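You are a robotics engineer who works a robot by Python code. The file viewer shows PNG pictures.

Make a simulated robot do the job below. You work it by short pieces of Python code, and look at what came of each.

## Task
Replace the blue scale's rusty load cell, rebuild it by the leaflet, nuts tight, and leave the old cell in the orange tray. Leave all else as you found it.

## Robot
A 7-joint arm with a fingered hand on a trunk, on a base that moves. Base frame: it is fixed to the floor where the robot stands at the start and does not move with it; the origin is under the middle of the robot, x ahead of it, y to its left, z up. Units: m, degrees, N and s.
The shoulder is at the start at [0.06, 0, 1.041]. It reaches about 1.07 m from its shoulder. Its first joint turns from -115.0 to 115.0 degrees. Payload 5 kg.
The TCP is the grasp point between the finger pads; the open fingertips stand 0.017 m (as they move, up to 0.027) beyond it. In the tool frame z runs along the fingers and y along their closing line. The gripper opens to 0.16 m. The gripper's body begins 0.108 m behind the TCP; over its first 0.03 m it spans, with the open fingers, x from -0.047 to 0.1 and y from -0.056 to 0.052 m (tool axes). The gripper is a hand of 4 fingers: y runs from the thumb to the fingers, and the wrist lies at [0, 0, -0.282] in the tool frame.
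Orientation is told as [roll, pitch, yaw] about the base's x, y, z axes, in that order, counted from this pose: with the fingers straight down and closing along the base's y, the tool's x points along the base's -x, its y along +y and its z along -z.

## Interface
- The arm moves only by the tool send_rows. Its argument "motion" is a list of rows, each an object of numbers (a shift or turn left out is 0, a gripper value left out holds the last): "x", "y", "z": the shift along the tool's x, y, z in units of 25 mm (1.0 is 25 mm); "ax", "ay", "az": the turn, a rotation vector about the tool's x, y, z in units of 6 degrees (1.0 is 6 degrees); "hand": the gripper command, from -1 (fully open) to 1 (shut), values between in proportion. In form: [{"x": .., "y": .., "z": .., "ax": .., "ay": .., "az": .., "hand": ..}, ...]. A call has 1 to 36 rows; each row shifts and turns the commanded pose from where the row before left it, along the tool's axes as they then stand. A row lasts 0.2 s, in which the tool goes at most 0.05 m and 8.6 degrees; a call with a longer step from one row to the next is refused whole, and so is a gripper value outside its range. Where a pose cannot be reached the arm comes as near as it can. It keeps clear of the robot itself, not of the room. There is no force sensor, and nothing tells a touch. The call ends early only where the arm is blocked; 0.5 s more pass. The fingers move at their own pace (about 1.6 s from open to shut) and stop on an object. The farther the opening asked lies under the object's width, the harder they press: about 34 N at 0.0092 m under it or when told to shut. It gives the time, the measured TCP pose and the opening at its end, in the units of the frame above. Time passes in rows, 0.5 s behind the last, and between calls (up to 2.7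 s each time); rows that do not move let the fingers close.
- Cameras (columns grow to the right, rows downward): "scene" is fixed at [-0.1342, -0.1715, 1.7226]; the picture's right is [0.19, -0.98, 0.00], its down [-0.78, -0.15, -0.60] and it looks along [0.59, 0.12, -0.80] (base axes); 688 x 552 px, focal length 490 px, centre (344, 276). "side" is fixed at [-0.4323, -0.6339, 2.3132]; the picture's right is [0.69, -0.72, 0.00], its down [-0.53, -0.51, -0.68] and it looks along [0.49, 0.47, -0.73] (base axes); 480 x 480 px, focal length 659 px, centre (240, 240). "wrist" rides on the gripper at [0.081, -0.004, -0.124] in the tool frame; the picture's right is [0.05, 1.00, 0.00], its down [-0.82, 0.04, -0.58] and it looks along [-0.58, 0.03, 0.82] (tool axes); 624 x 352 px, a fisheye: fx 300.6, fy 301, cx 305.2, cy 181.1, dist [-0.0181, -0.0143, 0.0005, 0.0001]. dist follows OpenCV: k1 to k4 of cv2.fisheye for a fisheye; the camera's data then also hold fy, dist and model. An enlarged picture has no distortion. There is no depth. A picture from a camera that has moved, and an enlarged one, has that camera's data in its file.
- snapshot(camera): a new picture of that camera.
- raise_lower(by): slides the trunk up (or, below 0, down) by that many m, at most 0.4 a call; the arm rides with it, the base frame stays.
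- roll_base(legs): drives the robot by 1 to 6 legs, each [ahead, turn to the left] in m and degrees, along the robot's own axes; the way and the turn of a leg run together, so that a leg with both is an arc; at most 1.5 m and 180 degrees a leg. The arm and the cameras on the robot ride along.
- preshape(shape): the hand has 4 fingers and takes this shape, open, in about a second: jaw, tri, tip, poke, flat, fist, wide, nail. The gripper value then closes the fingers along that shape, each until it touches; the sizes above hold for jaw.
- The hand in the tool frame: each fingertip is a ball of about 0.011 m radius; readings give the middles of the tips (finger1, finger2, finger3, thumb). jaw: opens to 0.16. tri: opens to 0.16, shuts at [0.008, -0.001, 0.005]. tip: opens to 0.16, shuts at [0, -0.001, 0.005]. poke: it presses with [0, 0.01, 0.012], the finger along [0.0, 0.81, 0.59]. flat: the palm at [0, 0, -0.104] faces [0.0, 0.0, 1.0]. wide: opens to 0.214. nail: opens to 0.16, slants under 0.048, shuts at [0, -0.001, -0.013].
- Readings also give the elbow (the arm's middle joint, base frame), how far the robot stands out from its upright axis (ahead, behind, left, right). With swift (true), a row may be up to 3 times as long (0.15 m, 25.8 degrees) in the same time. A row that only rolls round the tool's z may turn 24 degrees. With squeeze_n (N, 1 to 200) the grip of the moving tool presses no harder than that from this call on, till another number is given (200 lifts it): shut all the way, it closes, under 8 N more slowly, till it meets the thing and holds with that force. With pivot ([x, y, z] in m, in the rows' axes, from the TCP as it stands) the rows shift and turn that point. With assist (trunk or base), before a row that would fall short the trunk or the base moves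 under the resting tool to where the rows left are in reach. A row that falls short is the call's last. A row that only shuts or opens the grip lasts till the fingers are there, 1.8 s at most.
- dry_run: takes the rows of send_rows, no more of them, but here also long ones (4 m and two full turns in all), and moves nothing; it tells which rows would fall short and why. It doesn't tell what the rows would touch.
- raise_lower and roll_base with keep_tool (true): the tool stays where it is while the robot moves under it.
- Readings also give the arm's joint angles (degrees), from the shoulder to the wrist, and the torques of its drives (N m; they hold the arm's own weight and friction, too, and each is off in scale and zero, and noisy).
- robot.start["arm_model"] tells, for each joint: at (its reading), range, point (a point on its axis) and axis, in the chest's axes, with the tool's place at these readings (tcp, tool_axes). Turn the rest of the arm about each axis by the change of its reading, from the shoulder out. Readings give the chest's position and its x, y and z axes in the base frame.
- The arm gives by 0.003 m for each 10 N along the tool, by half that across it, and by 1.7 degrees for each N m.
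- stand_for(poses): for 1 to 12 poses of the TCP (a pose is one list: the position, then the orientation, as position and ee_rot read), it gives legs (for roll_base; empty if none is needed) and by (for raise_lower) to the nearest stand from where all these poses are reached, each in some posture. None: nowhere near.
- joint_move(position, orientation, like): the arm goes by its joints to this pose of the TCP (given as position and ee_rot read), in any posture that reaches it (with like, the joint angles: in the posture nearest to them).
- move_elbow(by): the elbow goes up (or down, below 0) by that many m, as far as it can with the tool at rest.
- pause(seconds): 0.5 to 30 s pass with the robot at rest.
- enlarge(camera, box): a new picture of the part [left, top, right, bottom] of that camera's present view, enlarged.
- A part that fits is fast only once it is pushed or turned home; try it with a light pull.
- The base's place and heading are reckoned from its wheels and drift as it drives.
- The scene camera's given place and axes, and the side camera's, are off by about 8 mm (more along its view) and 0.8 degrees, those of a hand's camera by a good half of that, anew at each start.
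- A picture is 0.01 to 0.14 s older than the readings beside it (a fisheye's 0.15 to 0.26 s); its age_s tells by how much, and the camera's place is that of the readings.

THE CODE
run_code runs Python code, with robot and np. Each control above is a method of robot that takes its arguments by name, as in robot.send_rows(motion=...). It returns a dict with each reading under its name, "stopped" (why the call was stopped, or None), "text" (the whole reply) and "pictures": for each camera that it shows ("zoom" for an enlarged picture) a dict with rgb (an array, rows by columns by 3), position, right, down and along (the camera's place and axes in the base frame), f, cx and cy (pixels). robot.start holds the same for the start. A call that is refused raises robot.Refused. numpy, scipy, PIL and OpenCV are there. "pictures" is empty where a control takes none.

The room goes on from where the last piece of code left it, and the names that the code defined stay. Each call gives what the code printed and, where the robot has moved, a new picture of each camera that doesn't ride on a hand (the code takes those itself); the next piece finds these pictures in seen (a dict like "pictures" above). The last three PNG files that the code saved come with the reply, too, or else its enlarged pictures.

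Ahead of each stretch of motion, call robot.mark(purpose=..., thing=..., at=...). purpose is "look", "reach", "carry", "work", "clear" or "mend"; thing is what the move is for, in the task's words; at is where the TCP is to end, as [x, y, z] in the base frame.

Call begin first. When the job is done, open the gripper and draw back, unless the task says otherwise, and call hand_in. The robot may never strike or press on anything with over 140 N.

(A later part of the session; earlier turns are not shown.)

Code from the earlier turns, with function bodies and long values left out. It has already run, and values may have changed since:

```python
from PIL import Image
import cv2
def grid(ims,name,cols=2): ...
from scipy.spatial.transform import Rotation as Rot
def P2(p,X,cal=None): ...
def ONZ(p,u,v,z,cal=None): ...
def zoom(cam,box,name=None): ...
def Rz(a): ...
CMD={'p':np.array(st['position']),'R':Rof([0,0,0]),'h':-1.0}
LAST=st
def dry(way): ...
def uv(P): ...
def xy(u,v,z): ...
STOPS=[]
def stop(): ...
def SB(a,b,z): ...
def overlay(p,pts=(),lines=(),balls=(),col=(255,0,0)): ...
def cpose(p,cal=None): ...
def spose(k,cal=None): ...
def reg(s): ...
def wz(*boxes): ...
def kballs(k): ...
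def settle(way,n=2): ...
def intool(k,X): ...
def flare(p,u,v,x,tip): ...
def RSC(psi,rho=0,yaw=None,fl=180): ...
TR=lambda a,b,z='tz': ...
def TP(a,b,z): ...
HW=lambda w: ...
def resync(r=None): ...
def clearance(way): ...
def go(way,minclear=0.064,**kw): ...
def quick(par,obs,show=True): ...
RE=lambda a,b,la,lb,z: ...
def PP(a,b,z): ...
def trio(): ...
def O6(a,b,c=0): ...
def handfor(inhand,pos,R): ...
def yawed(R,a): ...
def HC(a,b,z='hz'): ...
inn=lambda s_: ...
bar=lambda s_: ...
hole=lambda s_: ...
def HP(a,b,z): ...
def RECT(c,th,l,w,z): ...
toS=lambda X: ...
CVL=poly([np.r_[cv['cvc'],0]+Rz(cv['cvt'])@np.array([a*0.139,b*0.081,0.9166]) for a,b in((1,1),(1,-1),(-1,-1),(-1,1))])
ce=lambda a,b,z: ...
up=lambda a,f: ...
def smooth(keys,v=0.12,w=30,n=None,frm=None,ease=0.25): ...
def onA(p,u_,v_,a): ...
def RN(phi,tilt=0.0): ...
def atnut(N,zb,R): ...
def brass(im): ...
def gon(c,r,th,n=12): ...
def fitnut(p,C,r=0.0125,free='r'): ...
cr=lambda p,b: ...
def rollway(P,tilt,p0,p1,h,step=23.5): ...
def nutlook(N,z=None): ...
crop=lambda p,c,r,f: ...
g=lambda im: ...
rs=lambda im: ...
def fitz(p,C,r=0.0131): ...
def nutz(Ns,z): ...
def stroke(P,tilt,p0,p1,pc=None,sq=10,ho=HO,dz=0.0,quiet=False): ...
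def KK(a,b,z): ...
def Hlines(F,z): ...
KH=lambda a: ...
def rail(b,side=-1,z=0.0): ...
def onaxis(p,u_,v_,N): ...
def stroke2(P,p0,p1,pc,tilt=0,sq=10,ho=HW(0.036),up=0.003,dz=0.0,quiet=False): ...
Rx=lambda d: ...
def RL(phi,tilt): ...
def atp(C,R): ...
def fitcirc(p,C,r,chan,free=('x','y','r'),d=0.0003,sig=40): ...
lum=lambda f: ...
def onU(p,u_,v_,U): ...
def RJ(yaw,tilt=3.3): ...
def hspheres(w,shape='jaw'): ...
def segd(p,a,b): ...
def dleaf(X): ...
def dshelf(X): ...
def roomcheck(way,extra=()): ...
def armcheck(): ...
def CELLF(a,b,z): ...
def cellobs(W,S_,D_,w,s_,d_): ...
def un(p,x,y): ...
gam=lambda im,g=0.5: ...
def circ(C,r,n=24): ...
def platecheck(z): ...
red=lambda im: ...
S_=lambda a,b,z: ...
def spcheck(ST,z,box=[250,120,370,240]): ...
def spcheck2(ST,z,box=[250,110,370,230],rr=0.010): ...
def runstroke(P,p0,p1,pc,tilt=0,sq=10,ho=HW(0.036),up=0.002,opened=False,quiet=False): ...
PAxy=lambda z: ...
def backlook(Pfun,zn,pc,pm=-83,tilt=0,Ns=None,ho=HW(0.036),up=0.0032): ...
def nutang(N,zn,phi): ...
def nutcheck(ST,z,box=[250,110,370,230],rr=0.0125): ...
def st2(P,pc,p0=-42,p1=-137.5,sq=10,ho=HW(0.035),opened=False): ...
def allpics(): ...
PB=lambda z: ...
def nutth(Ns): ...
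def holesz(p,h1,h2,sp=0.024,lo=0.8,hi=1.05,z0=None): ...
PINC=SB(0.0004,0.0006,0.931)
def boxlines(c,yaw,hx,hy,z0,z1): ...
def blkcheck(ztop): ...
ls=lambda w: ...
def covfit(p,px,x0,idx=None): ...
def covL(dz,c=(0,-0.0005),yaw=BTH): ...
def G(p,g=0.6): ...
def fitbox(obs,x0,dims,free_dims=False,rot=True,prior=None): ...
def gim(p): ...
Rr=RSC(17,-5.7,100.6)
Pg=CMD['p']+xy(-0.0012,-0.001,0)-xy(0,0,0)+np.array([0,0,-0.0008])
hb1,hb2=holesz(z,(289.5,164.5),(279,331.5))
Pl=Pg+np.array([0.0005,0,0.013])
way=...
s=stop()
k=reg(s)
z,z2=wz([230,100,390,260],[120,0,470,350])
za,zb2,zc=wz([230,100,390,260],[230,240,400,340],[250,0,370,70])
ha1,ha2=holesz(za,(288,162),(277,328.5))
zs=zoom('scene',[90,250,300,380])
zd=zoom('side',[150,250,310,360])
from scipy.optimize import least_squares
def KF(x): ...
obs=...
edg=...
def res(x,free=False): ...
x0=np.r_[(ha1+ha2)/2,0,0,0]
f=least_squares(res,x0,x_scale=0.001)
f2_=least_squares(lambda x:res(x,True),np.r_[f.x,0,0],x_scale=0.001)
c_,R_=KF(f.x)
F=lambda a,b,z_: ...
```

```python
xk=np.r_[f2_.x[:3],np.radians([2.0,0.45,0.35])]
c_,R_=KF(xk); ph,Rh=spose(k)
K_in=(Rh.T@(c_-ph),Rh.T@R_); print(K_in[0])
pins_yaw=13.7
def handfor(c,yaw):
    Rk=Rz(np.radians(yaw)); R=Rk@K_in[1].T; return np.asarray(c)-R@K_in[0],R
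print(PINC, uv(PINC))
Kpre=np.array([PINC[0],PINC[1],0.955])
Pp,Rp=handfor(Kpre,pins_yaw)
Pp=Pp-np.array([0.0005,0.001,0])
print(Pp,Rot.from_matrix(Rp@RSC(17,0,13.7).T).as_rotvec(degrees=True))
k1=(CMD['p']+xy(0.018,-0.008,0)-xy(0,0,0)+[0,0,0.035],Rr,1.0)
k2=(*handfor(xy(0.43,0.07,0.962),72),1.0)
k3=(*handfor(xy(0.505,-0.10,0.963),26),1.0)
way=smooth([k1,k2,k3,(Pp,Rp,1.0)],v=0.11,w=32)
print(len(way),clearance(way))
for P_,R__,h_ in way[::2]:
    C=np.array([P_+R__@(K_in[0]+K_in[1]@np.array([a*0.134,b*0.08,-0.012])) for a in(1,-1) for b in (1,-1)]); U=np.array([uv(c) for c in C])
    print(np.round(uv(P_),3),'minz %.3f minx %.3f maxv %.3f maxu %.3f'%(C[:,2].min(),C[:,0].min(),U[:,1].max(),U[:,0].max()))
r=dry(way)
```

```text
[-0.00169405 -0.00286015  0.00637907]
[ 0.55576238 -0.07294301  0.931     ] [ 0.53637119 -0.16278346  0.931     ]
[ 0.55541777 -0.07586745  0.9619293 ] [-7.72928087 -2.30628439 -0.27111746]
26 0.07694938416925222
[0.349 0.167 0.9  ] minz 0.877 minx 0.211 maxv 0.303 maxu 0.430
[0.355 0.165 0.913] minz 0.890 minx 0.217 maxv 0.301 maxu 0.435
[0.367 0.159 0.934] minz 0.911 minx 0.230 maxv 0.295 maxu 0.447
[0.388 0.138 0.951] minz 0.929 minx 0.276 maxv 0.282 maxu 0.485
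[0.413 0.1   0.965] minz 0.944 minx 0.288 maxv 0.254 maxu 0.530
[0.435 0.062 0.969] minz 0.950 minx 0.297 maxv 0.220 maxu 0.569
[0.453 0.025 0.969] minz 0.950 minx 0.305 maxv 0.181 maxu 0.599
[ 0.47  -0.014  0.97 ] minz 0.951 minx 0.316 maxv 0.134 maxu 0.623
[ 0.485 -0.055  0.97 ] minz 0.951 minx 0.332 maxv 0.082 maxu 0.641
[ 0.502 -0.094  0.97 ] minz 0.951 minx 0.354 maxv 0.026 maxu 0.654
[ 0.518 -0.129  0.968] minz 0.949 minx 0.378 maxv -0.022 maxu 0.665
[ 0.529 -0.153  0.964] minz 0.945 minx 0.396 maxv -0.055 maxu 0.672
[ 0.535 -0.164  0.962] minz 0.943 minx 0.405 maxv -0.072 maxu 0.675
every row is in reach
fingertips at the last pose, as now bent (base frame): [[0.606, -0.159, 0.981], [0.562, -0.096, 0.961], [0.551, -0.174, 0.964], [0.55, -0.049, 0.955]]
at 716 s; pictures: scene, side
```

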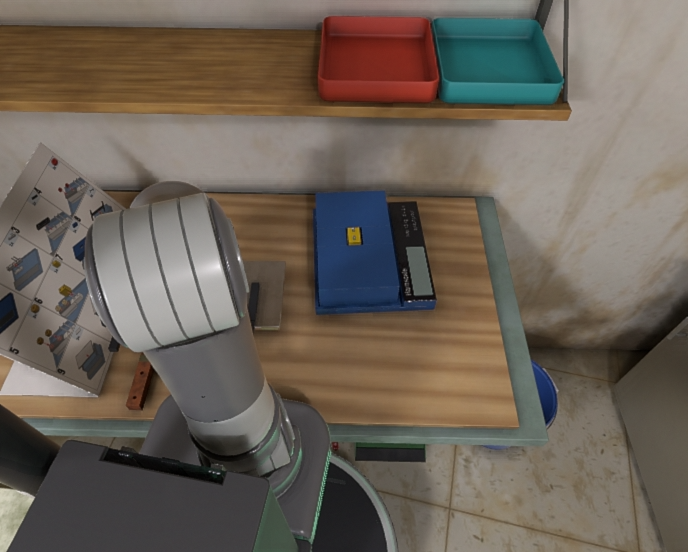

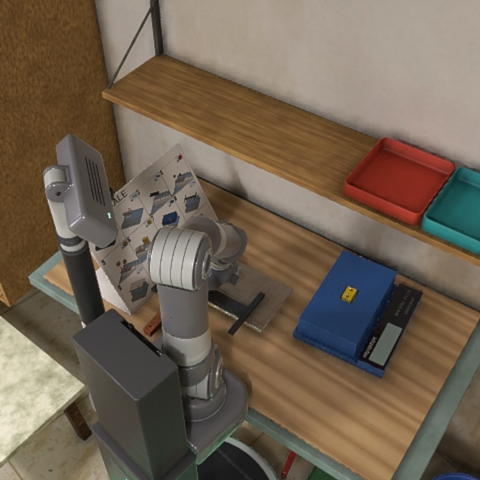

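```python
Pp2=Pp-np.array([0,0,0.004])
way=smooth([k1,k2,k3,(Pp2,Rp,1.0)],v=0.11,w=32)
robot.mark(purpose='carry',thing='black carrier',at=Pp2.tolist())
go(settle(way,1),squeeze_n=25)
s=stop();k=reg(s); z,z2,z3=wz([230,100,390,260],[120,0,470,350],[270,130,340,200]); 
PL=sum([circ(SB(0.0004+a,0.0006,0.931),0.003) for a in(-0.012,0.012)],[])
grid([gim(z),overlay(z2,lines=CVL+PL),gim(z3)],'z.png',3)
```

```text
t 722.0 pos [0.5557, -0.0758, 0.9591] rot [8.9, 17.3, -163.7] err mm [0.3 0.1 1.2] deg [-0.4 -0.2  0.2] w 0.0 stopped None
   j [-2.9, 4.1, -11.4, 122.1, -10.7, 40.1, 56.7] tq [-0.42, -12.5, 0.72, -11.04, -0.27, -0.62, -0.33] elbow [0.1266, -0.0055, 1.4251] chest 1.0407
stop 230 read-cmd [0.3 0.1 1.2] [-0.41 -0.17  0.25] cam-cmd [-0.4  0.   0.4] [-0.41 -0.18  0.25] tips [[0.0293, 0.1016, 0.0009], [-0.0004, 0.006, 0.0054], [-0.0299, 0.1025, 0.0012], [-0.0001, -0.0114, 0.0034]]
at 722 s; pictures: scene, side, z.png
```

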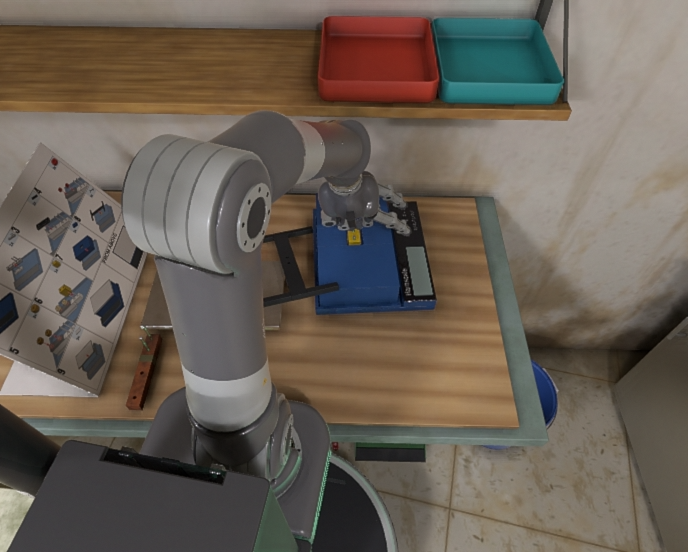

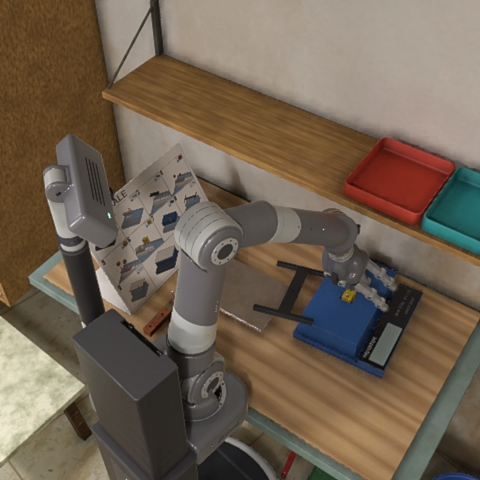

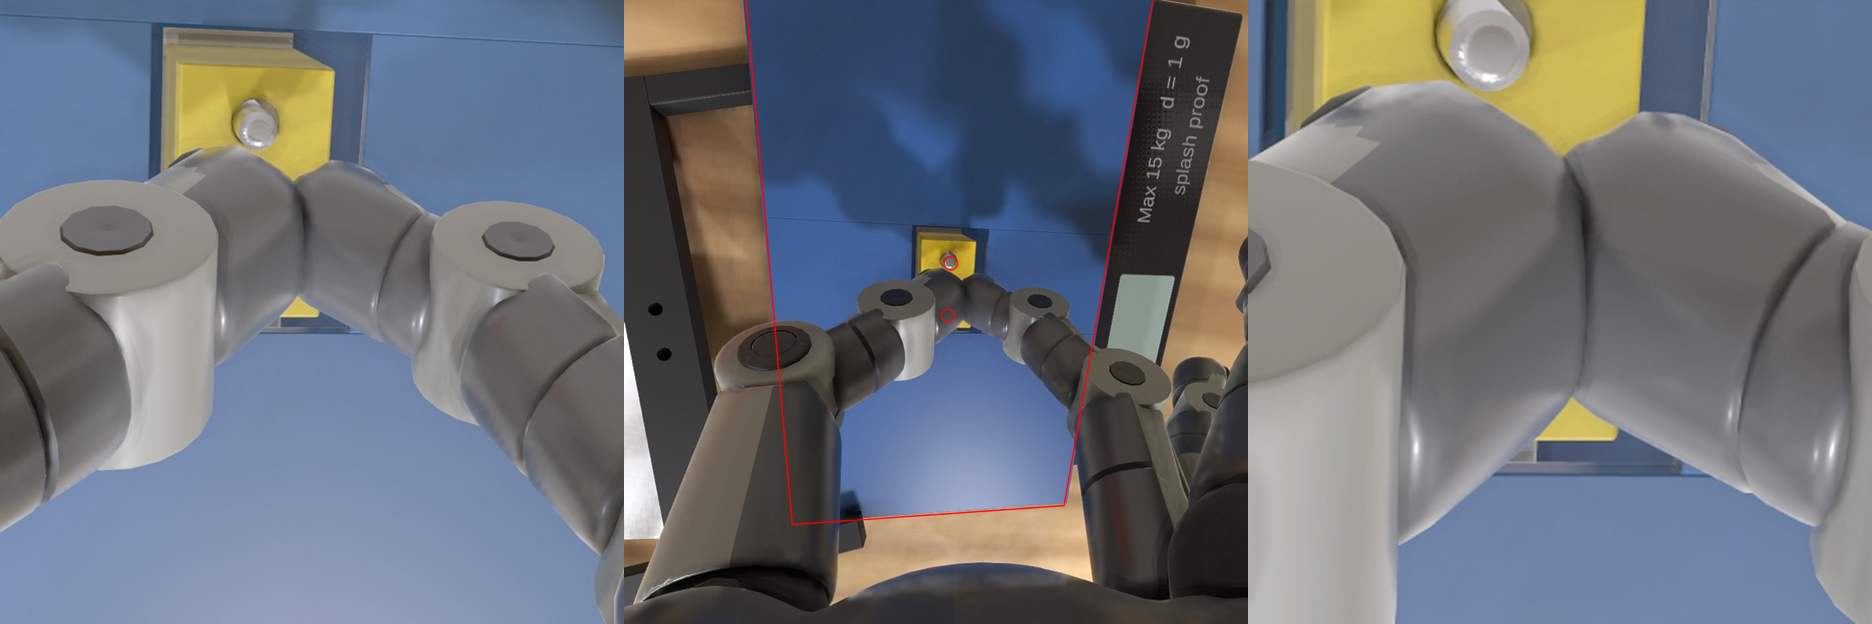

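```python
zs=zoom('scene',[240,200,380,330]); zd=zoom('side',[225,240,345,350])
grid([gim(zs),gim(zd)],'z2.png',2)
Image.fromarray(cv2.resize(gim(s['fish']),None,fx=2,fy=2,interpolation=cv2.INTER_CUBIC)).save('w.png')
wa,wb,wc=wz([40,20,240,200],[20,150,240,350],[90,140,190,240])
grid([gim(wa),gim(wb),gim(wc)],'z.png',3)
```

```text
at 722 s; pictures: z2.png, w.png, z.png
```

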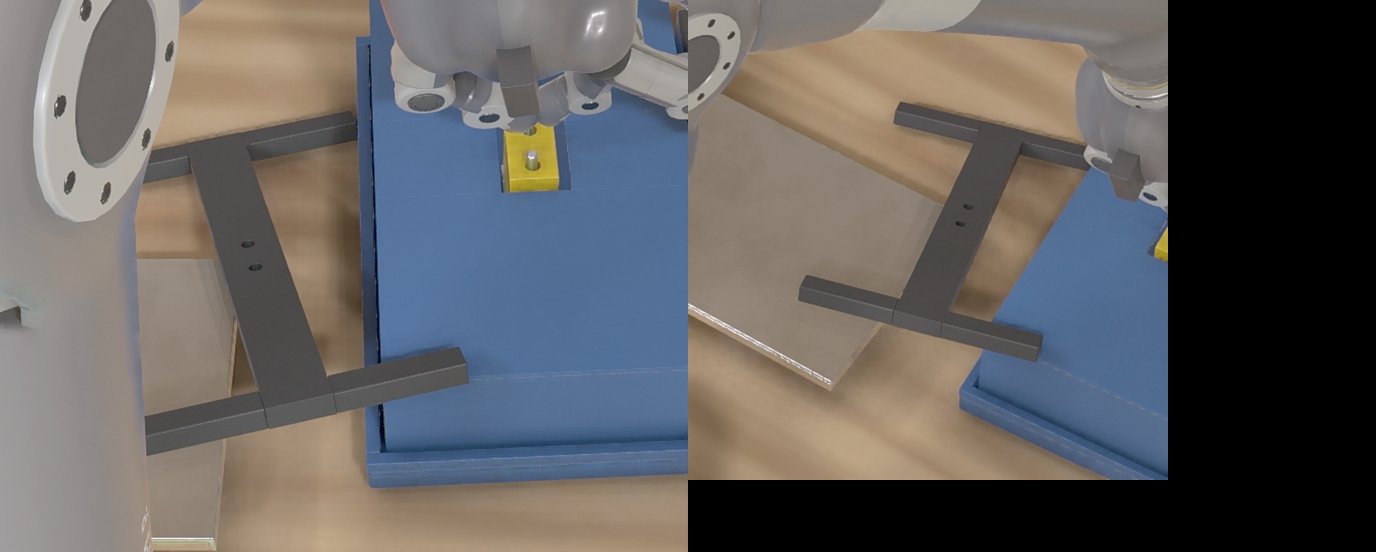

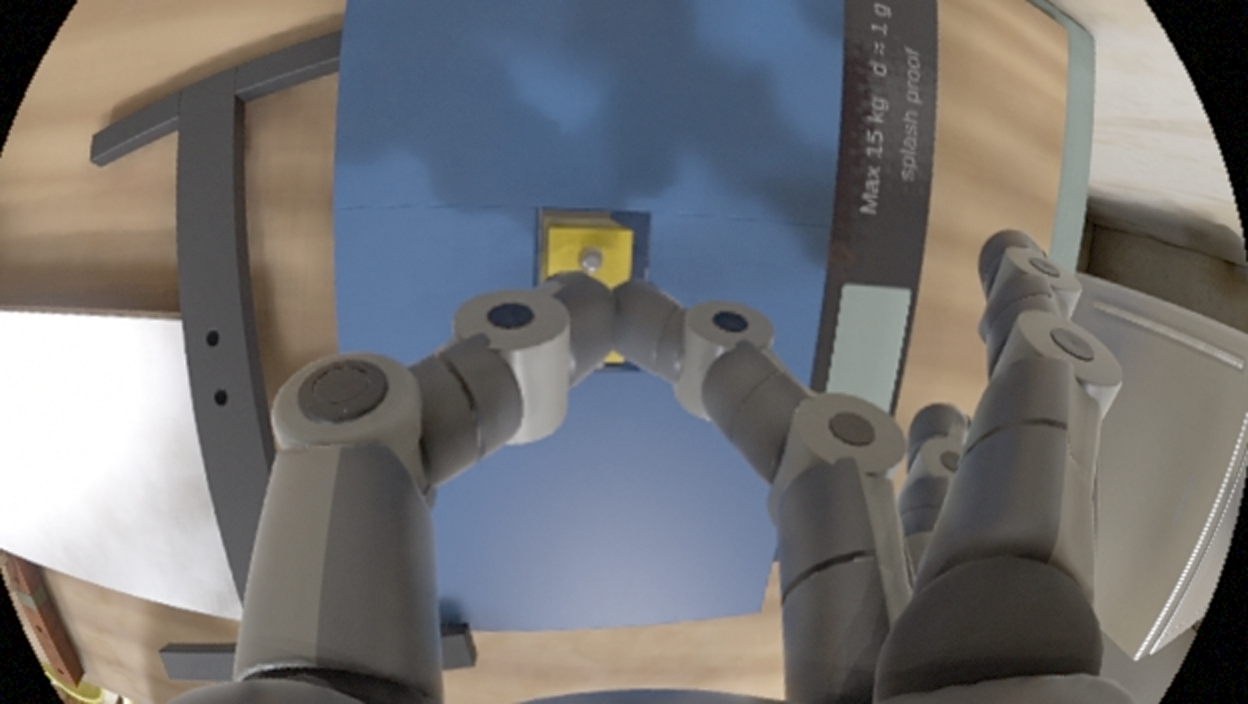

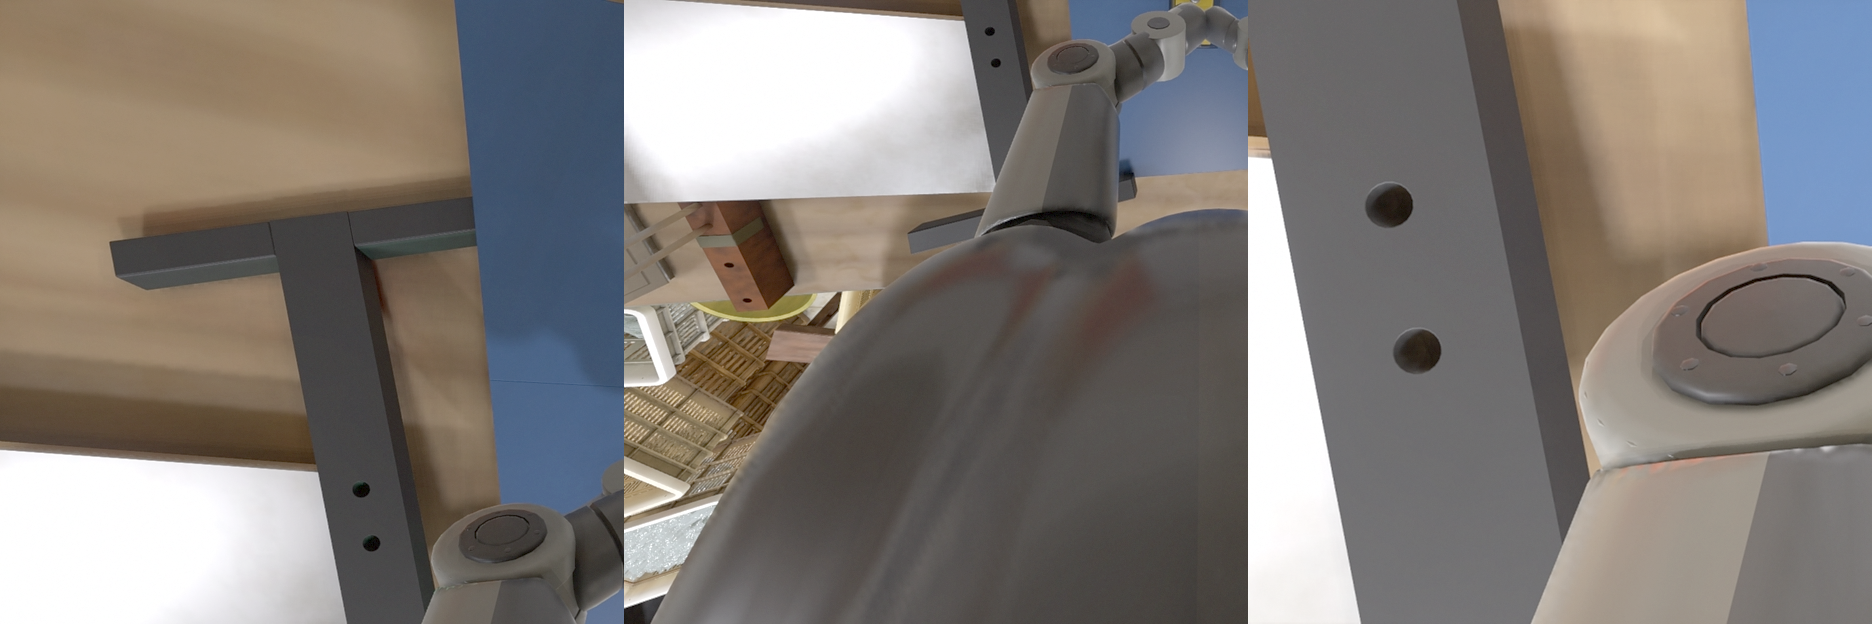

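```python
A1,A0,B1,B0=0.1315,0.1165,0.08,0.016
obs=[(zs,(0.012,0,0),(248,243.5)),(zs,(-0.012,0,0),(255,267)),(zs,(-A0,-B1,0),(458,347)),(zs,(-A1,-B1,0),(467,364)),(zs,(-A1,-B1,-0.012),(468,382)),(zs,(-A1,B0,0),(266,408)),(zs,(-A1,-B0,0),(334,393)),(zs,(A1,B0,0),(188,146)),(zs,(A1,-B0,0),(244,134)),(zs,(A1,-B1,0),(350,112)),
(zd,(0.012,0,0),(280,207)),(zd,(-0.012,0,0),(272,223.5)),(zd,(-A1,B1,0),(111,286)),(zd,(-A0,B1,0),(118,276)),(zd,(-A1,-B1,0),(348,346)),(zd,(-A0,-B1,0),(354,335)),(zd,(A1,B1,0),(212,102)),(zd,(A0,B1,0),(207,111)),
(wa,(A1,B1,0),(110,241)),(wa,(A0,B1,0),(115,275)),(wa,(A0,B1,-0.012),(146,289)),(wa,(A1,B0,0),(271,223)),(wa,(A1,-B0,0),(349,212)),(wa,(0.012,0,0),(361,489)),(wa,(-0.012,0,0),(372,543)),(wc,(0.012,0,0),(141,204)),(wc,(-0.012,0,0),(169,351))]
def KF2(x): return x[:3],Rot.from_euler('ZYX',x[3:6]).as_matrix()
def res2(x):
    c,R=KF2(x); out=[]
    for p,X,px in obs:
        X=np.array(X,float)
        if abs(X[0])>0.1: X[0]+=np.sign(X[0])*x[6]
        if abs(X[1])>0.05: X[1]+=np.sign(X[1])*x[7]
        off=x[8:10] if p is zs else x[10:12] if p is zd else 0
        w_=0.5 if p is wc else 1
        out+=list(w_*(P2(p,c+R@X)+off-np.array(px)))
    return np.r_[out,x[8:12]/2.0]
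x0=np.r_[0.5,0.06,0.89,0.4,0.25,0,0,0,0,0,0,0]
f=least_squares(res2,x0,x_scale=np.r_[[0.001]*3,[0.01]*3,0.001,0.001,1,1,1,1]); print(f.x[:3],uv(f.x[:3]),np.degrees(f.x[3:6]),f.x[6:]); print(np.round(f.fun,1))
cK,RK=KF2(f.x); FK=lambda a,b,z_:cK+RK@np.array([a,b,z_])
for a in (A1,-A1):
    for b in (B1,-B1): print(a,b,np.round(uv(FK(a,b,-0.012)),4),np.round(toS(FK(a,b,-0.012)),4))
for a in (-0.06,-0.03,-0.015,0,0.015,0.03): print(a,np.round(uv(FK(a,B0,-0.012)),4),np.round(uv(FK(a,-B0,-0.012)),4))
PANL=boxlines(np.array([0.3923,0.191]),np.radians(100.5),0.14,0.086,0.857,0.869) if False else []
for px in [(213,259),(216,537),(150,259),(150,538)]: print('pan',np.round(uv(ONZ(zs,*(np.array(px)-f.x[8:10]),0.869)),4))
for px in [(5,451),(315,471)]: print('pan far',np.round(uv(ONZ(wa,*px,0.869)),4))
```

```text
[0.48692375 0.05926697 0.88851753] [ 0.49006331 -0.02110137  0.88851753] [26.01646931 20.05806694  0.06973962] [ 2.42830363e-03 -5.40147405e-04  1.23563783e+00  2.42162853e+00
 -1.59970293e+00  1.91523128e+00]
[ 0.8  1.2  1.4  0.8  0.6 -0.8 -0.6 -0.7  0.7  2.2 -0.5 -0.3 -0.5 -0.3
 -1.7 -1.6 -1.9 -0.7  1.4 -0.4 -0.6  0.4 -0.4  0.7  0.8 -0.8  0.1 -2.3
  0.8  1.4 -0.5  0.1  0.1 -0.   0.1  0.1 -0.8 -0.1  0.5  0.6  2.3  1.
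 -0.3 -1.4 -0.6  0.3  0.   0.  -0.8  0.   0.   0.1 -0.2 -0.2  0.6  1.2
 -0.8  1. ]
0.1315 0.08 [0.5816 0.0897 0.8322] [0.0654 0.2488 0.8322]
0.1315 -0.08 [ 0.6273 -0.0636  0.8321] [0.0989 0.0923 0.8321]
-0.1315 0.08 [0.3449 0.0191 0.9224] [-0.1762  0.197   0.9224]
-0.1315 -0.08 [ 0.3906 -0.1342  0.9223] [-0.1427  0.0405  0.9223]
-0.06 [ 0.4275 -0.023   0.8978] [ 0.4367 -0.0537  0.8978]
-0.03 [ 0.4545 -0.015   0.8876] [ 0.4637 -0.0457  0.8875]
-0.015 [ 0.468  -0.011   0.8824] [ 0.4772 -0.0416  0.8824]
0 [ 0.4815 -0.0069  0.8773] [ 0.4907 -0.0376  0.8772]
0.015 [ 0.495  -0.0029  0.8721] [ 0.5042 -0.0336  0.8721]
0.03 [0.5086 0.0011 0.867 ] [ 0.5177 -0.0295  0.8669]
pan [0.5032 0.0024 0.869 ]
pan [ 0.3348 -0.0155  0.869 ]
pan [0.5024 0.0354 0.869 ]
pan [0.3336 0.0158 0.869 ]
pan far [0.4997 0.1203 0.869 ]
pan far [0.5027 0.0086 0.869 ]
at 722 s; pictures: none, as the robot has not moved
```

```python
k230=k; z230,z230b=z,z2
ph,Rh=spose(k)
offs=f.x[8:10]
def capfit(pw,pxw,pxs):
    def r_(v):
        return np.r_[P2(pw,ph+Rh@np.array([v[2],v[0],v[1]]))-pxw,(P2(zs,ph+Rh@np.array([-v[2],v[0],v[1]]))+offs-pxs)]
    g=least_squares(r_,[0,-0.02,0.012],x_scale=0.001); return np.round(g.x,4),np.round(g.fun,1)
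print('thumb distal',capfit(z230,(106,230),(487,119)))
print('thumb 2nd',capfit(z230b,(149,348),(425,102)))
print('f2 distal',capfit(z230,(517,241),(590,105)))
print(LAST['fingertips'])
im=gim(STOPS[226]['fish'])[60:300,90:530]; Image.fromarray(cv2.resize(im,None,fx=4,fy=4,interpolation=cv2.INTER_CUBIC)).save('w.png')
print({a:b for a,b in STOPS[226]['fish'].items() if a!='rgb'})
```

```text
thumb distal (array([-0.0248, -0.0101,  0.0094]), array([-0.4, -0.3,  1.4, -1.3]))
thumb 2nd (array([-0.0514, -0.0469,  0.0138]), array([ 0.,  0., -0.,  0.]))
f2 distal (array([ 0.0258, -0.0076,  0.0098]), array([-0.2,  0.4,  0.8,  1.4]))
[[0.0293, 0.1016, 0.0009], [-0.0004, 0.006, 0.0054], [-0.0299, 0.1025, 0.0012], [-0.0001, -0.0114, 0.0034]]
{'position': array([0.2896, 0.2604, 1.0272]), 'right': array([0.9656, 0.2263, 0.128 ]), 'down': array([ 0.1765, -0.9321,  0.3163]), 'along': array([ 0.1909, -0.2828, -0.94  ]), 'f': 300.6, 'cx': 305.2, 'cy': 181.1, 'fy': 301.0, 'dist': array([-0.0181, -0.0143,  0.0005,  0.0001]), 'model': 'fisheye', 'age_s': 0.211, 'cam': 'wrist'}
at 722 s; pictures: w.png
```

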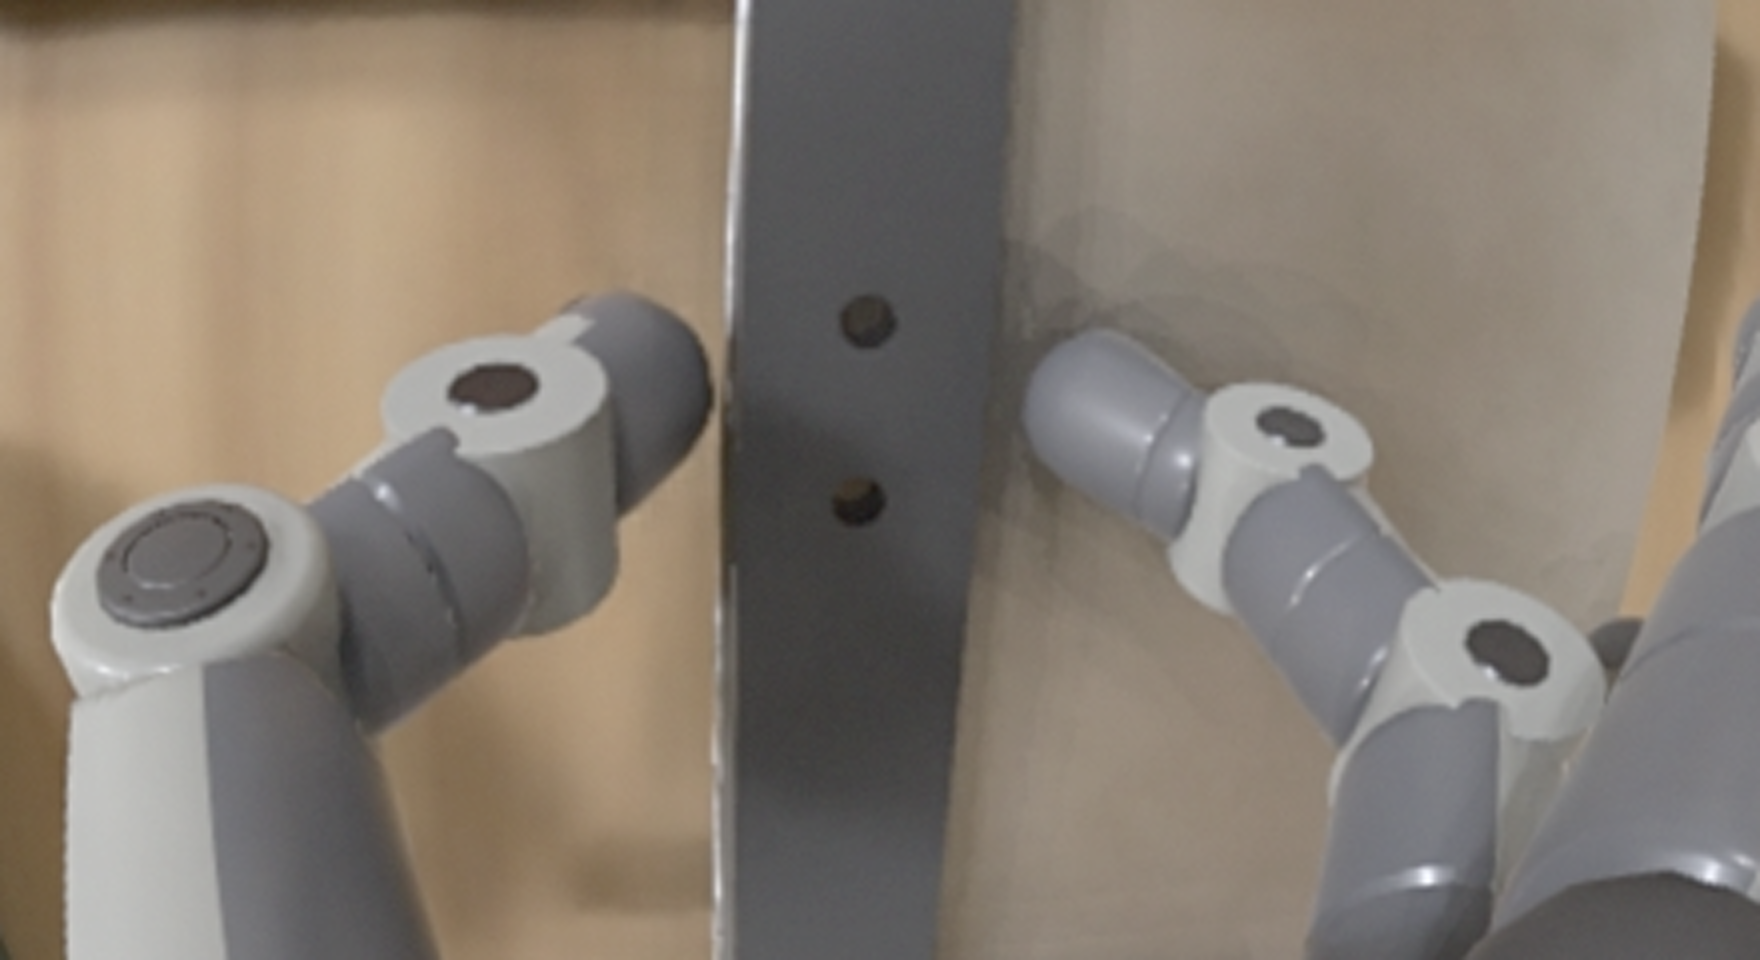

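```python
def fish2tool(i,px,xt):
    p=dict(STOPS[i]['fish']); kk=STOPS[i]['key']; p['stop']=kk
    Km=np.array([[p['f'],0,p['cx']],[0,p['fy'],p['cy']],[0,0,1]])
    n=cv2.fisheye.undistortPoints(np.array([[px]],float),Km,np.array(p['dist'],float))[0,0]
    o,R=cpose(p); d=R@np.array([n[0],n[1],1]); P_,R_=spose(kk); o=(o-P_)@R_; d=d@R_
    return o+d*(xt-o[0])/d[0]
cv=lambda u,v:(90+u/4,60+v/4)
for nm,px,xt in [('th distal',(494,386),0.0095),('th distal out',(383,405),0.0095),('th distal in',(608,390),0.0095),('th 2nd',(178,556),0.0138),('th 2nd out',(52,610),0.011),('f2 distal',(1291,427),0.0095),('f2 distal out',(1372,450),0.0095),('f2 2nd',(1507,654),0.0105),('f2 2nd out',(1606,690),0.0105)]:
    print(nm,np.round(fish2tool(226,cv(*px),xt),4))
print(STOPS[226]['tips'])
for L_ in CVL: print(np.round(toS(L_[0]),4),np.round(toS(L_[1]),4))
print(toS(cK))
```

```text
th distal [ 0.0095 -0.0445 -0.0109]
th distal out [ 0.0095 -0.0566 -0.0161]
th distal in [ 0.0095 -0.0309 -0.0105]
th 2nd [ 0.0138 -0.0654 -0.0503]
th 2nd out [ 0.011  -0.0785 -0.0568]
f2 distal [ 0.0095  0.0496 -0.009 ]
f2 distal out [ 0.0095  0.0593 -0.0128]
f2 2nd [ 0.0105  0.0614 -0.0498]
f2 2nd out [ 0.0105  0.0716 -0.0551]
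[[ 3.020e-02  1.253e-01 -1.490e-02]
 [-2.000e-04  3.120e-02  6.100e-03]
 [-3.020e-02  1.227e-01 -1.290e-02]
 [ 1.000e-04 -3.280e-02  4.700e-03]]
[0.1389 0.0799 0.9166] [ 0.1384 -0.0821  0.9166]
[ 0.1384 -0.0821  0.9166] [-0.1396 -0.0813  0.9166]
[-0.1396 -0.0813  0.9166] [-0.1391  0.0807  0.9166]
[-0.1391  0.0807  0.9166] [0.1389 0.0799 0.9166]
[-0.0346  0.1455  0.8885]
at 722 s; pictures: none, as the robot has not moved
```

```python
def fishray(i,px):
    a=fish2tool(i,px,0.0); b=fish2tool(i,px,0.02); return a,(b-a)/np.linalg.norm(b-a)
J1=np.array([0,-0.0445,-0.0109]); J2=np.array([0,-0.0654,-0.0503]); ax_=(J2-J1)/np.linalg.norm(J2-J1)
for px in [(315,507),(345,482),(385,450),(400,720),(470,665)]:
    a,d=fishray(226,cv(*px)); n=np.cross(d,ax_); n/=np.linalg.norm(n); print('link radius',round(float((a-J1)@n),4))
def seg_dist(A,B,C,D):
    X=np.linspace(A,B,60); d=(D-C)/np.linalg.norm(D-C); e=X-C; return np.linalg.norm(e-np.outer(e@d,d),axis=1).min()
yawK=np.degrees(f.x[3]); pitK=np.degrees(f.x[4])
def gpose(psi=1.5,rho=0.0,off=0.0025,dep=0.0047,a=-0.001):
    R=RSC(psi,rho,yawK,0)
    f2c=FK(a,0,-dep)  # level of finger ball
    P=f2c+R[:,1]*off-R@np.array([0,0,0.006]); P[2]-= (R@np.array([0,0.027,0]))[2]
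    return P,R
for rho in (0,-1,1):
    P_,R_=gpose(rho=rho)
    print(rho,np.round(P_,4),'y axis',np.round(R_[:,1],3),'link-cover',round(seg_dist(P_+R_@J1,P_+R_@J2,*CVL[3]),4),'f2 z',np.round((P_+R_@[0,0.027,0.006])[2],4),'thumb in carrier',np.round((P_+R_@[0,-0.0325,0.004]-cK)@RK,4),'clear',round(clearance([(P_,R_,0)]),4))
```

```text
link radius -0.0072
link radius -0.0076
link radius -0.0081
link radius 0.0163
link radius 0.0168
0 [0.4834 0.0603 0.8904] y axis [-0.439  0.899  0.   ] link-cover 0.0137 f2 z 0.8844 thumb in carrier [-0.0017 -0.03   -0.0028] clear 0.0677
-1 [0.4833 0.0604 0.8909] y axis [-0.439  0.899 -0.017] link-cover 0.0149 f2 z 0.8844 thumb in carrier [-0.0021 -0.03   -0.0019] clear 0.0684
1 [0.4834 0.0602 0.89  ] y axis [-0.439  0.899  0.017] link-cover 0.0124 f2 z 0.8845 thumb in carrier [-0.0014 -0.03   -0.0037] clear 0.0671
at 722 s; pictures: none, as the robot has not moved
```

```python
Pgk,Rgk=gpose(rho=0,off=0.002)
ho=HW(0.040)
Dp=Pgk+np.array([0,0,0.020])-0.002*np.array([np.cos(np.radians(yawK)),np.sin(np.radians(yawK)),0]); Dr=RSC(5,0,yawK,0)
keys=[(xy(0.505,-0.135,0.972),RSC(15,-4,16,140),ho),(xy(0.47,-0.075,0.972),RSC(12,0,22,75),ho),(xy(0.474,-0.032,0.945),RSC(9,0,26,14),ho),(Dp,Dr,ho)]
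way=smooth(keys,v=0.1,w=38)
def boxd(X,c,R,lo,hi): q_=(X-c)@R; return np.linalg.norm(np.maximum(0,np.maximum(np.array(lo)-q_,q_-np.array(hi))))
Sx=np.array([SB(1,0,0)-SB(0,0,0),SB(0,1,0)-SB(0,0,0),[0,0,1]]).T
def hand_d(P_,R_,tips=STOPS[226]['tips']):
    pts=[P_+R_@t for t in tips]+[P_+R_@J1,P_+R_@J2]
    dk=min(min(boxd(X,cK,RK,(-0.134,-0.016,-0.012),(0.134,0.016,0)),boxd(X,cK,RK,(-0.134,-0.08,-0.012),(-0.119,0.08,0))) for X in pts)
    dc=min(min(boxd(X,SB(0,0,0),Sx,(-0.14,-0.082,0.8),(0.14,0.081,0.9166)),boxd(X,SB(0,0,0),Sx,(-0.016,-0.004,0.8),(0.016,0.004,0.931))) for X in pts)
    return round(dk,3),round(dc,3)
print(len(way),clearance(way)); print([hand_d(a,b) for a,b,_ in way])
r=dry(way)
if 'every row' in r['text'] and clearance(way)>0.064 and min(min(hand_d(a,b)) for a,b,_ in way)>0.018:
    robot.mark(purpose='mend',thing='black carrier',at=Dp.tolist())
    go(settle(way,1),squeeze_n=25)
    s=stop();k=reg(s); z,z2=wz([230,100,390,260],[120,0,470,350])
    grid([overlay(G(z),lines=Hlines(FK,0),pts=[FK(0.012,0,0),FK(-0.012,0,0)]),overlay(z2,lines=Hlines(FK,0)+CVL)],'z.png',2)
```

```text
34 0.07439292860326267
[(np.float64(0.115), np.float64(0.032)), (np.float64(0.114), np.float64(0.033)), (np.float64(0.112), np.float64(0.034)), (np.float64(0.11), np.float64(0.035)), (np.float64(0.107), np.float64(0.037)), (np.float64(0.103), np.float64(0.038)), (np.float64(0.099), np.float64(0.038)), (np.float64(0.094), np.float64(0.04)), (np.float64(0.087), np.float64(0.041)), (np.float64(0.081), np.float64(0.042)), (np.float64(0.074), np.float64(0.043)), (np.float64(0.068), np.float64(0.043)), (np.float64(0.063), np.float64(0.043)), (np.float64(0.059), np.float64(0.043)), (np.float64(0.056), np.float64(0.043)), (np.float64(0.054), np.float64(0.043)), (np.float64(0.053), np.float64(0.043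)), (np.float64(0.053), np.float64(0.044)), (np.float64(0.055), np.float64(0.044)), (np.float64(0.057), np.float64(0.044)), (np.float64(0.058), np.float64(0.044)), (np.float64(0.058), np.float64(0.043)), (np.float64(0.057), np.float64(0.041)), (np.float64(0.056), np.float64(0.039)), (np.float64(0.054), np.float64(0.037)), (np.float64(0.051), np.float64(0.034)), (np.float64(0.048), np.float64(0.032)), (np.float64(0.045), np.float64(0.032)), (np.float64(0.041), np.float64(0.031)), (np.float64(0.034), np.float64(0.029)), (np.float64(0.028), np.float64(0.024)), (np.float64(0.024), np.float64(0.022)), (np.float64(0.022), np.float64(0.022)), (np.float64(0.021), np.float64(0.022))]
every row is in reach
fingertips at the last pose, as now bent (base frame): [[0.411, 0.138, 0.907], [0.48, 0.065, 0.905], [0.465, 0.164, 0.912], [0.488, 0.049, 0.908]]
t 729.2 pos [0.4829, 0.0582, 0.9114] rot [0.1, -5.4, 26.0] err mm [ 1.1 -0.8  1. ] deg [ 0.3 -0.3 -0. ] w 0.0393 stopped None
   j [-12.8, 6.1, -6.3, 125.3, -9.8, 50.7, -125.4] tq [-0.75, -12.43, 0.84, -10.04, -0.1, 0.0, -0.27] elbow [0.1395, 0.0116, 1.4213] chest 1.0407
stop 231 read-cmd [ 1.1 -0.8  1. ] [ 0.26 -0.32 -0.01] cam-cmd [ 0.4 -0.1  0.6] [ 0.1  -0.45  0.19] tips [[0.0303, 0.1225, -0.0128], [0.0002, 0.0312, 0.0056], [-0.0294, 0.1249, -0.015], [0.0005, -0.0316, 0.0036]]
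at 729 s; pictures: scene, side, z.png
```

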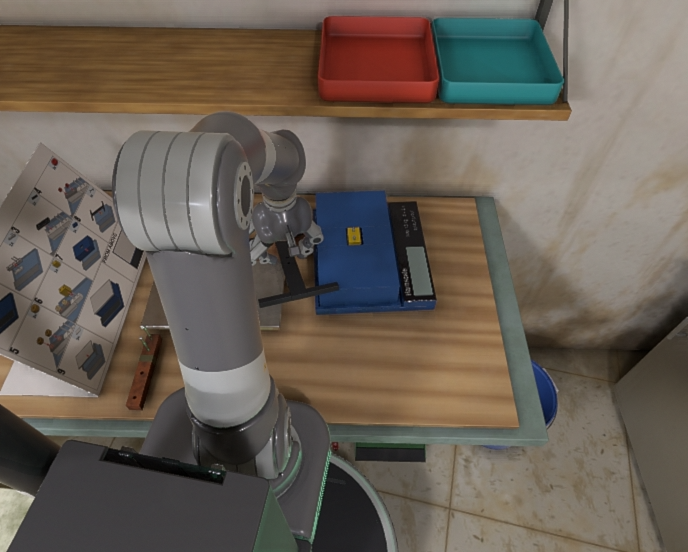

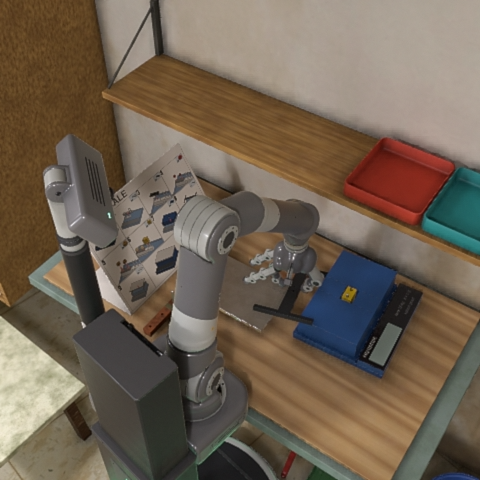

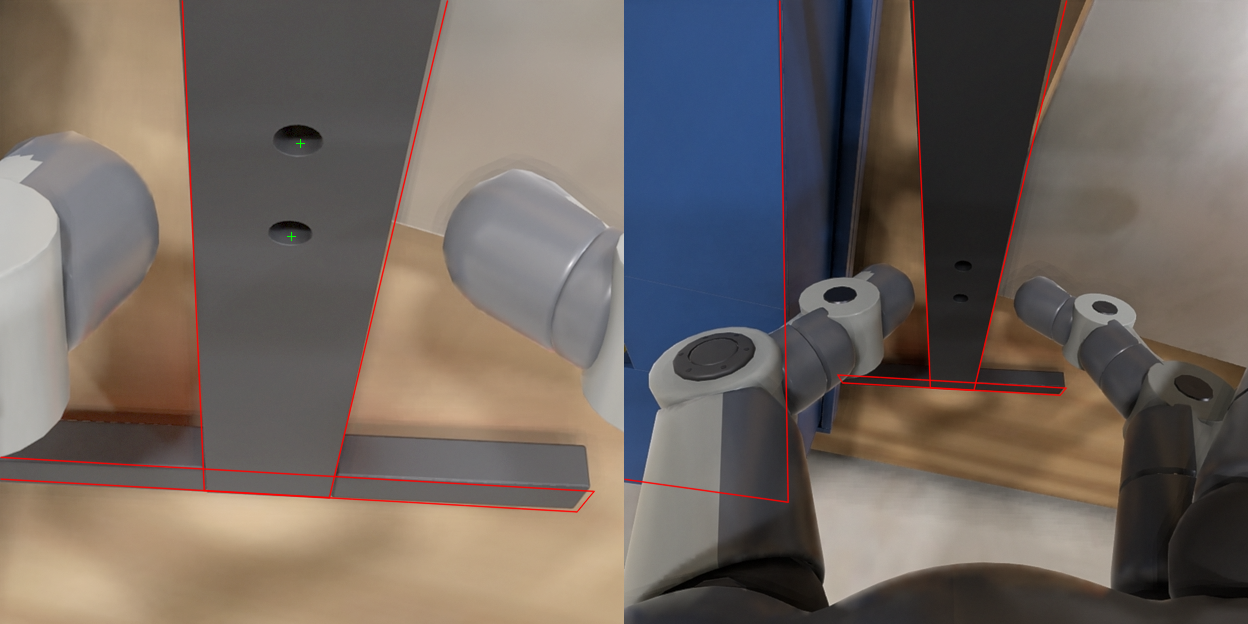

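```python
Pt=Pgk+np.array([-0.0006,0.0,-0.0003])
way=smooth([(Pt,Rgk,ho)],v=0.025,w=8)
print(len(way),clearance(way))
robot.mark(purpose='mend',thing='black carrier',at=Pt.tolist())
go(settle(way,1),squeeze_n=25)
s=stop();k=reg(s); z,z2=wz([230,100,390,260],[120,0,470,350])
grid([overlay(G(z),lines=Hlines(FK,0),pts=[FK(0.012,0,0),FK(-0.012,0,0)]),overlay(z2,lines=Hlines(FK,0)+CVL)],'z.png',2)
print([np.round((c-cK)@RK,4) for c,_ in kballs(k)],[round(c[2],4) for c,_ in kballs(k)])
```

```text
6 0.07261431677155243
t 730.8 pos [0.4842, 0.0598, 0.8896] rot [-0.2, -1.9, 25.9] err mm [ 1.2 -0.1 -0.5] deg [-0.  -0.4 -0.1] w 0.0393 stopped None
   j [-13.4, 10.2, -6.0, 123.4, -11.5, 51.9, -123.6] tq [-0.39, -13.0, 0.68, -9.53, -0.02, 0.04, -0.29] elbow [0.1641, 0.0217, 1.4137] chest 1.0407
stop 232 read-cmd [ 1.2 -0.1 -0.5] [-0.   -0.45 -0.12] cam-cmd [0.6 0.2 0.6] [ 0.   -0.44 -0.02] tips [[0.0303, 0.1225, -0.0128], [0.0002, 0.0312, 0.0056], [-0.0294, 0.1249, -0.015], [0.0005, -0.0316, 0.0036]]
[array([-0.0354,  0.1245,  0.0008]), array([-0.0009,  0.0331, -0.0047]), array([0.0191, 0.1269, 0.0251]), array([-0.002 , -0.0297, -0.0027])] [np.float64(0.9015), np.float64(0.8845), np.float64(0.9057), np.float64(0.8867)]
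at 731 s; pictures: scene, side, z.png
```

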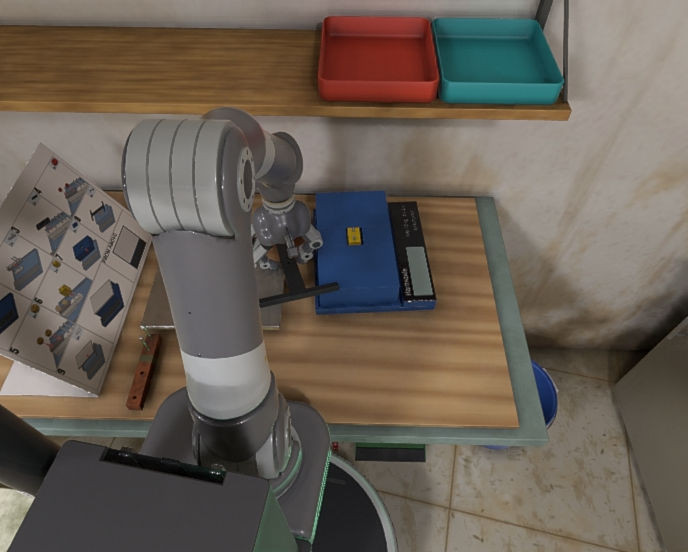

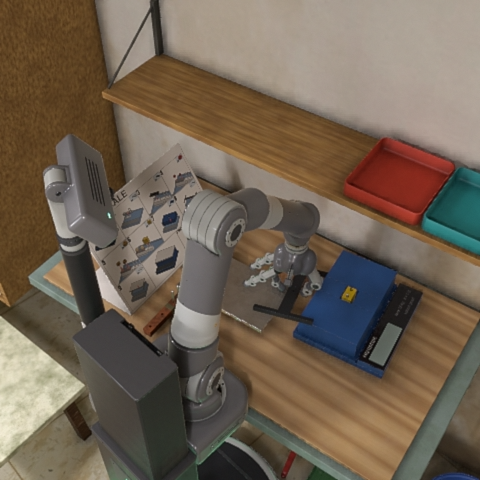

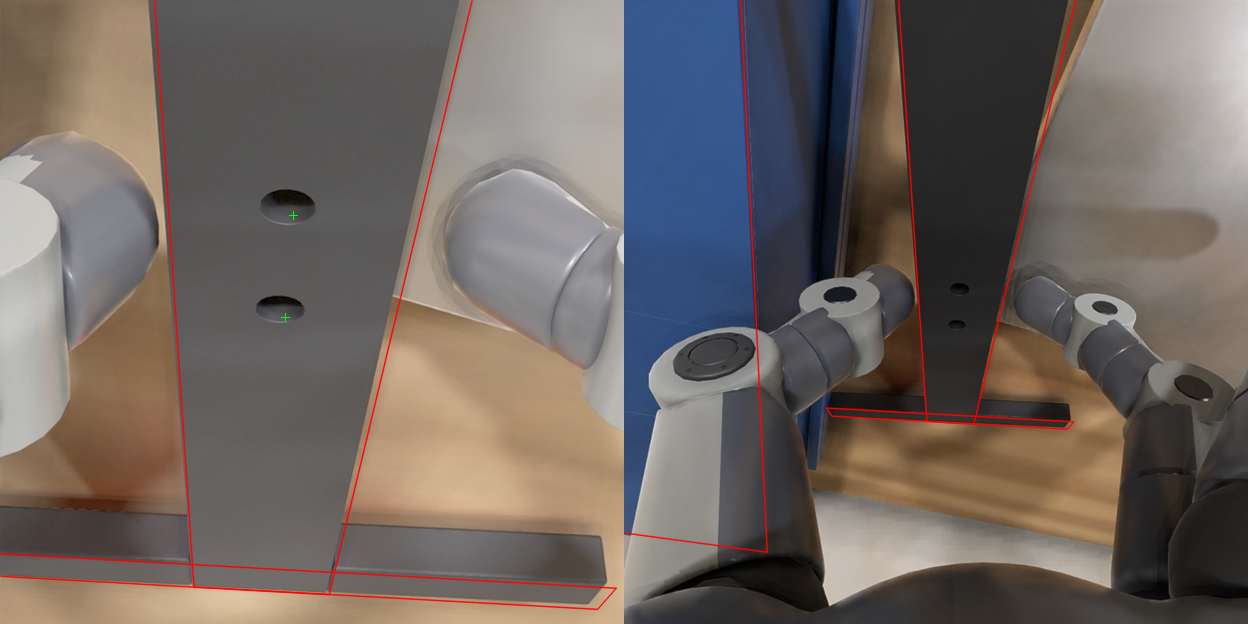

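```python
zz=wz([260,135,350,205])[0]
def edge_sub(p,u0,v0,half=8):
    g=cv2.GaussianBlur(p['rgb'].astype(float).mean(2),(0,0),1.0); row=g[v0-3:v0+4,u0-half:u0+half+1].mean(0); d=np.abs(np.diff(row)); i=d.argmax(); w_=d[max(i-2,0):i+3]; return u0-half+ (np.arange(max(i-2,0),max(i-2,0)+len(w_))*w_).sum()/w_.sum()+1.0
E=[]
for v0,ul,ur in [(10,152,459),(60,155,448),(110,159,436),(350,175,380),(420,180,364),(490,186,347)]:
    E.append((-0.016,(edge_sub(z,ul,v0),v0+0.5))); E.append((0.016,(edge_sub(z,ur,v0,6),v0+0.5)))
print([np.round(e[1],1) for e in E])
def r3(t,wd=0.0):
    out=[]
    for X,px in [((-0.012,0,0),(287.5,207)),((0.012,0,0),(280,309.5))]: out+=list(P2(z,FK(*X)+t[:3])-px)
    for y,px in E:
        y=y+np.sign(y)*wd
        A=P2(z,FK(-0.04,y,0)+t[:3]);B=P2(z,FK(0.08,y,0)+t[:3]); d=(B-A)/np.linalg.norm(B-A); e=np.array(px)-A; out.append(e[0]*d[1]-e[1]*d[0])
    return np.array(out)
g=least_squares(r3,[0,0,0],x_scale=0.001); print(np.round(g.x@RK,4),np.round(g.fun,1))
print([np.round((c-cK-g.x)@RK,4) for c,_ in kballs(k)][1::2])
Image.fromarray(gim(zz)).save('z.png')
```

```text
[array([148.9,  10.5]), array([457.3,  10.5]), array([152.8,  60.5]), array([445.9,  60.5]), array([156.6, 110.5]), array([434.7, 110.5]), array([174.8, 350.5]), array([380.3, 350.5]), array([180.1, 420.5]), array([364.7, 420.5]), array([185.4, 490.5]), array([348.9, 490.5])]
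[ 0.0005 -0.0009 -0.0017] [-0.   0.3 -0.4 -0.4 -0.7 -0.5 -0.4 -0.5 -0.2 -0.2  0.5  0.2  0.7  0.7
  1.   0.8]
[array([-0.0014,  0.034 , -0.003 ]), array([-0.0025, -0.0288, -0.001 ])]
at 731 s; pictures: z.png
```

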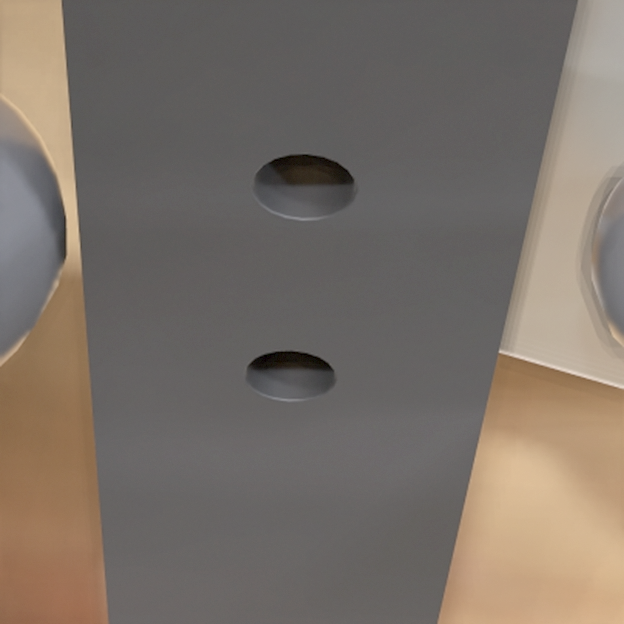

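```python
ax1=np.array([np.cos(np.radians(yawK)),np.sin(np.radians(yawK)),0])
Pt2=Pt+np.array([0,0,-0.002])+0.001*ax1
robot.mark(purpose='mend',thing='black carrier',at=Pt2.tolist())
go([(Pt2,Rgk,ho),(Pt2,Rgk,ho),(Pt2,Rgk,1.0),(Pt2,Rgk,1.0)],squeeze_n=25)
s=stop();k=reg(s); z,z2=wz([230,100,390,260],[120,0,470,350])
grid([gim(z),overlay(z2,lines=Hlines(FK,0)+CVL)],'z.png',2)
print([np.round((c-cK)@RK,4) for c,_ in kballs(k)],[round(c[2],4) for c,_ in kballs(k)])
```

```text
t 733.0 pos [0.4862, 0.0601, 0.8884] rot [-0.1, -1.9, 25.9] err mm [ 2.3 -0.2  0.3] deg [ 0.1 -0.4 -0.1] w 0.0278 stopped None
   j [-13.4, 10.6, -6.0, 123.4, -11.3, 51.5, -123.6] tq [-0.36, -14.05, 0.66, -10.13, -0.03, 0.12, -0.3] elbow [0.1699, 0.018, 1.4143] chest 1.0406
stop 233 read-cmd [ 2.3 -0.2  0.3] [ 0.09 -0.4  -0.12] cam-cmd [0.4 1.4 0.6] [ 0.11 -0.51 -0.02] tips [[0.0305, 0.1079, -0.002], [0.0008, 0.022, 0.0065], [-0.0287, 0.1051, -0.0009], [0.0, -0.026, 0.0039]]
[array([-0.0296,  0.1101, -0.0101]), array([ 0.001 ,  0.0242, -0.0066]), array([0.0257, 0.1073, 0.0111]), array([ 0.0007, -0.0238, -0.0038])] [np.float64(0.8893), np.float64(0.882), np.float64(0.8902), np.float64(0.8847)]
at 733 s; pictures: scene, side, z.png
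```

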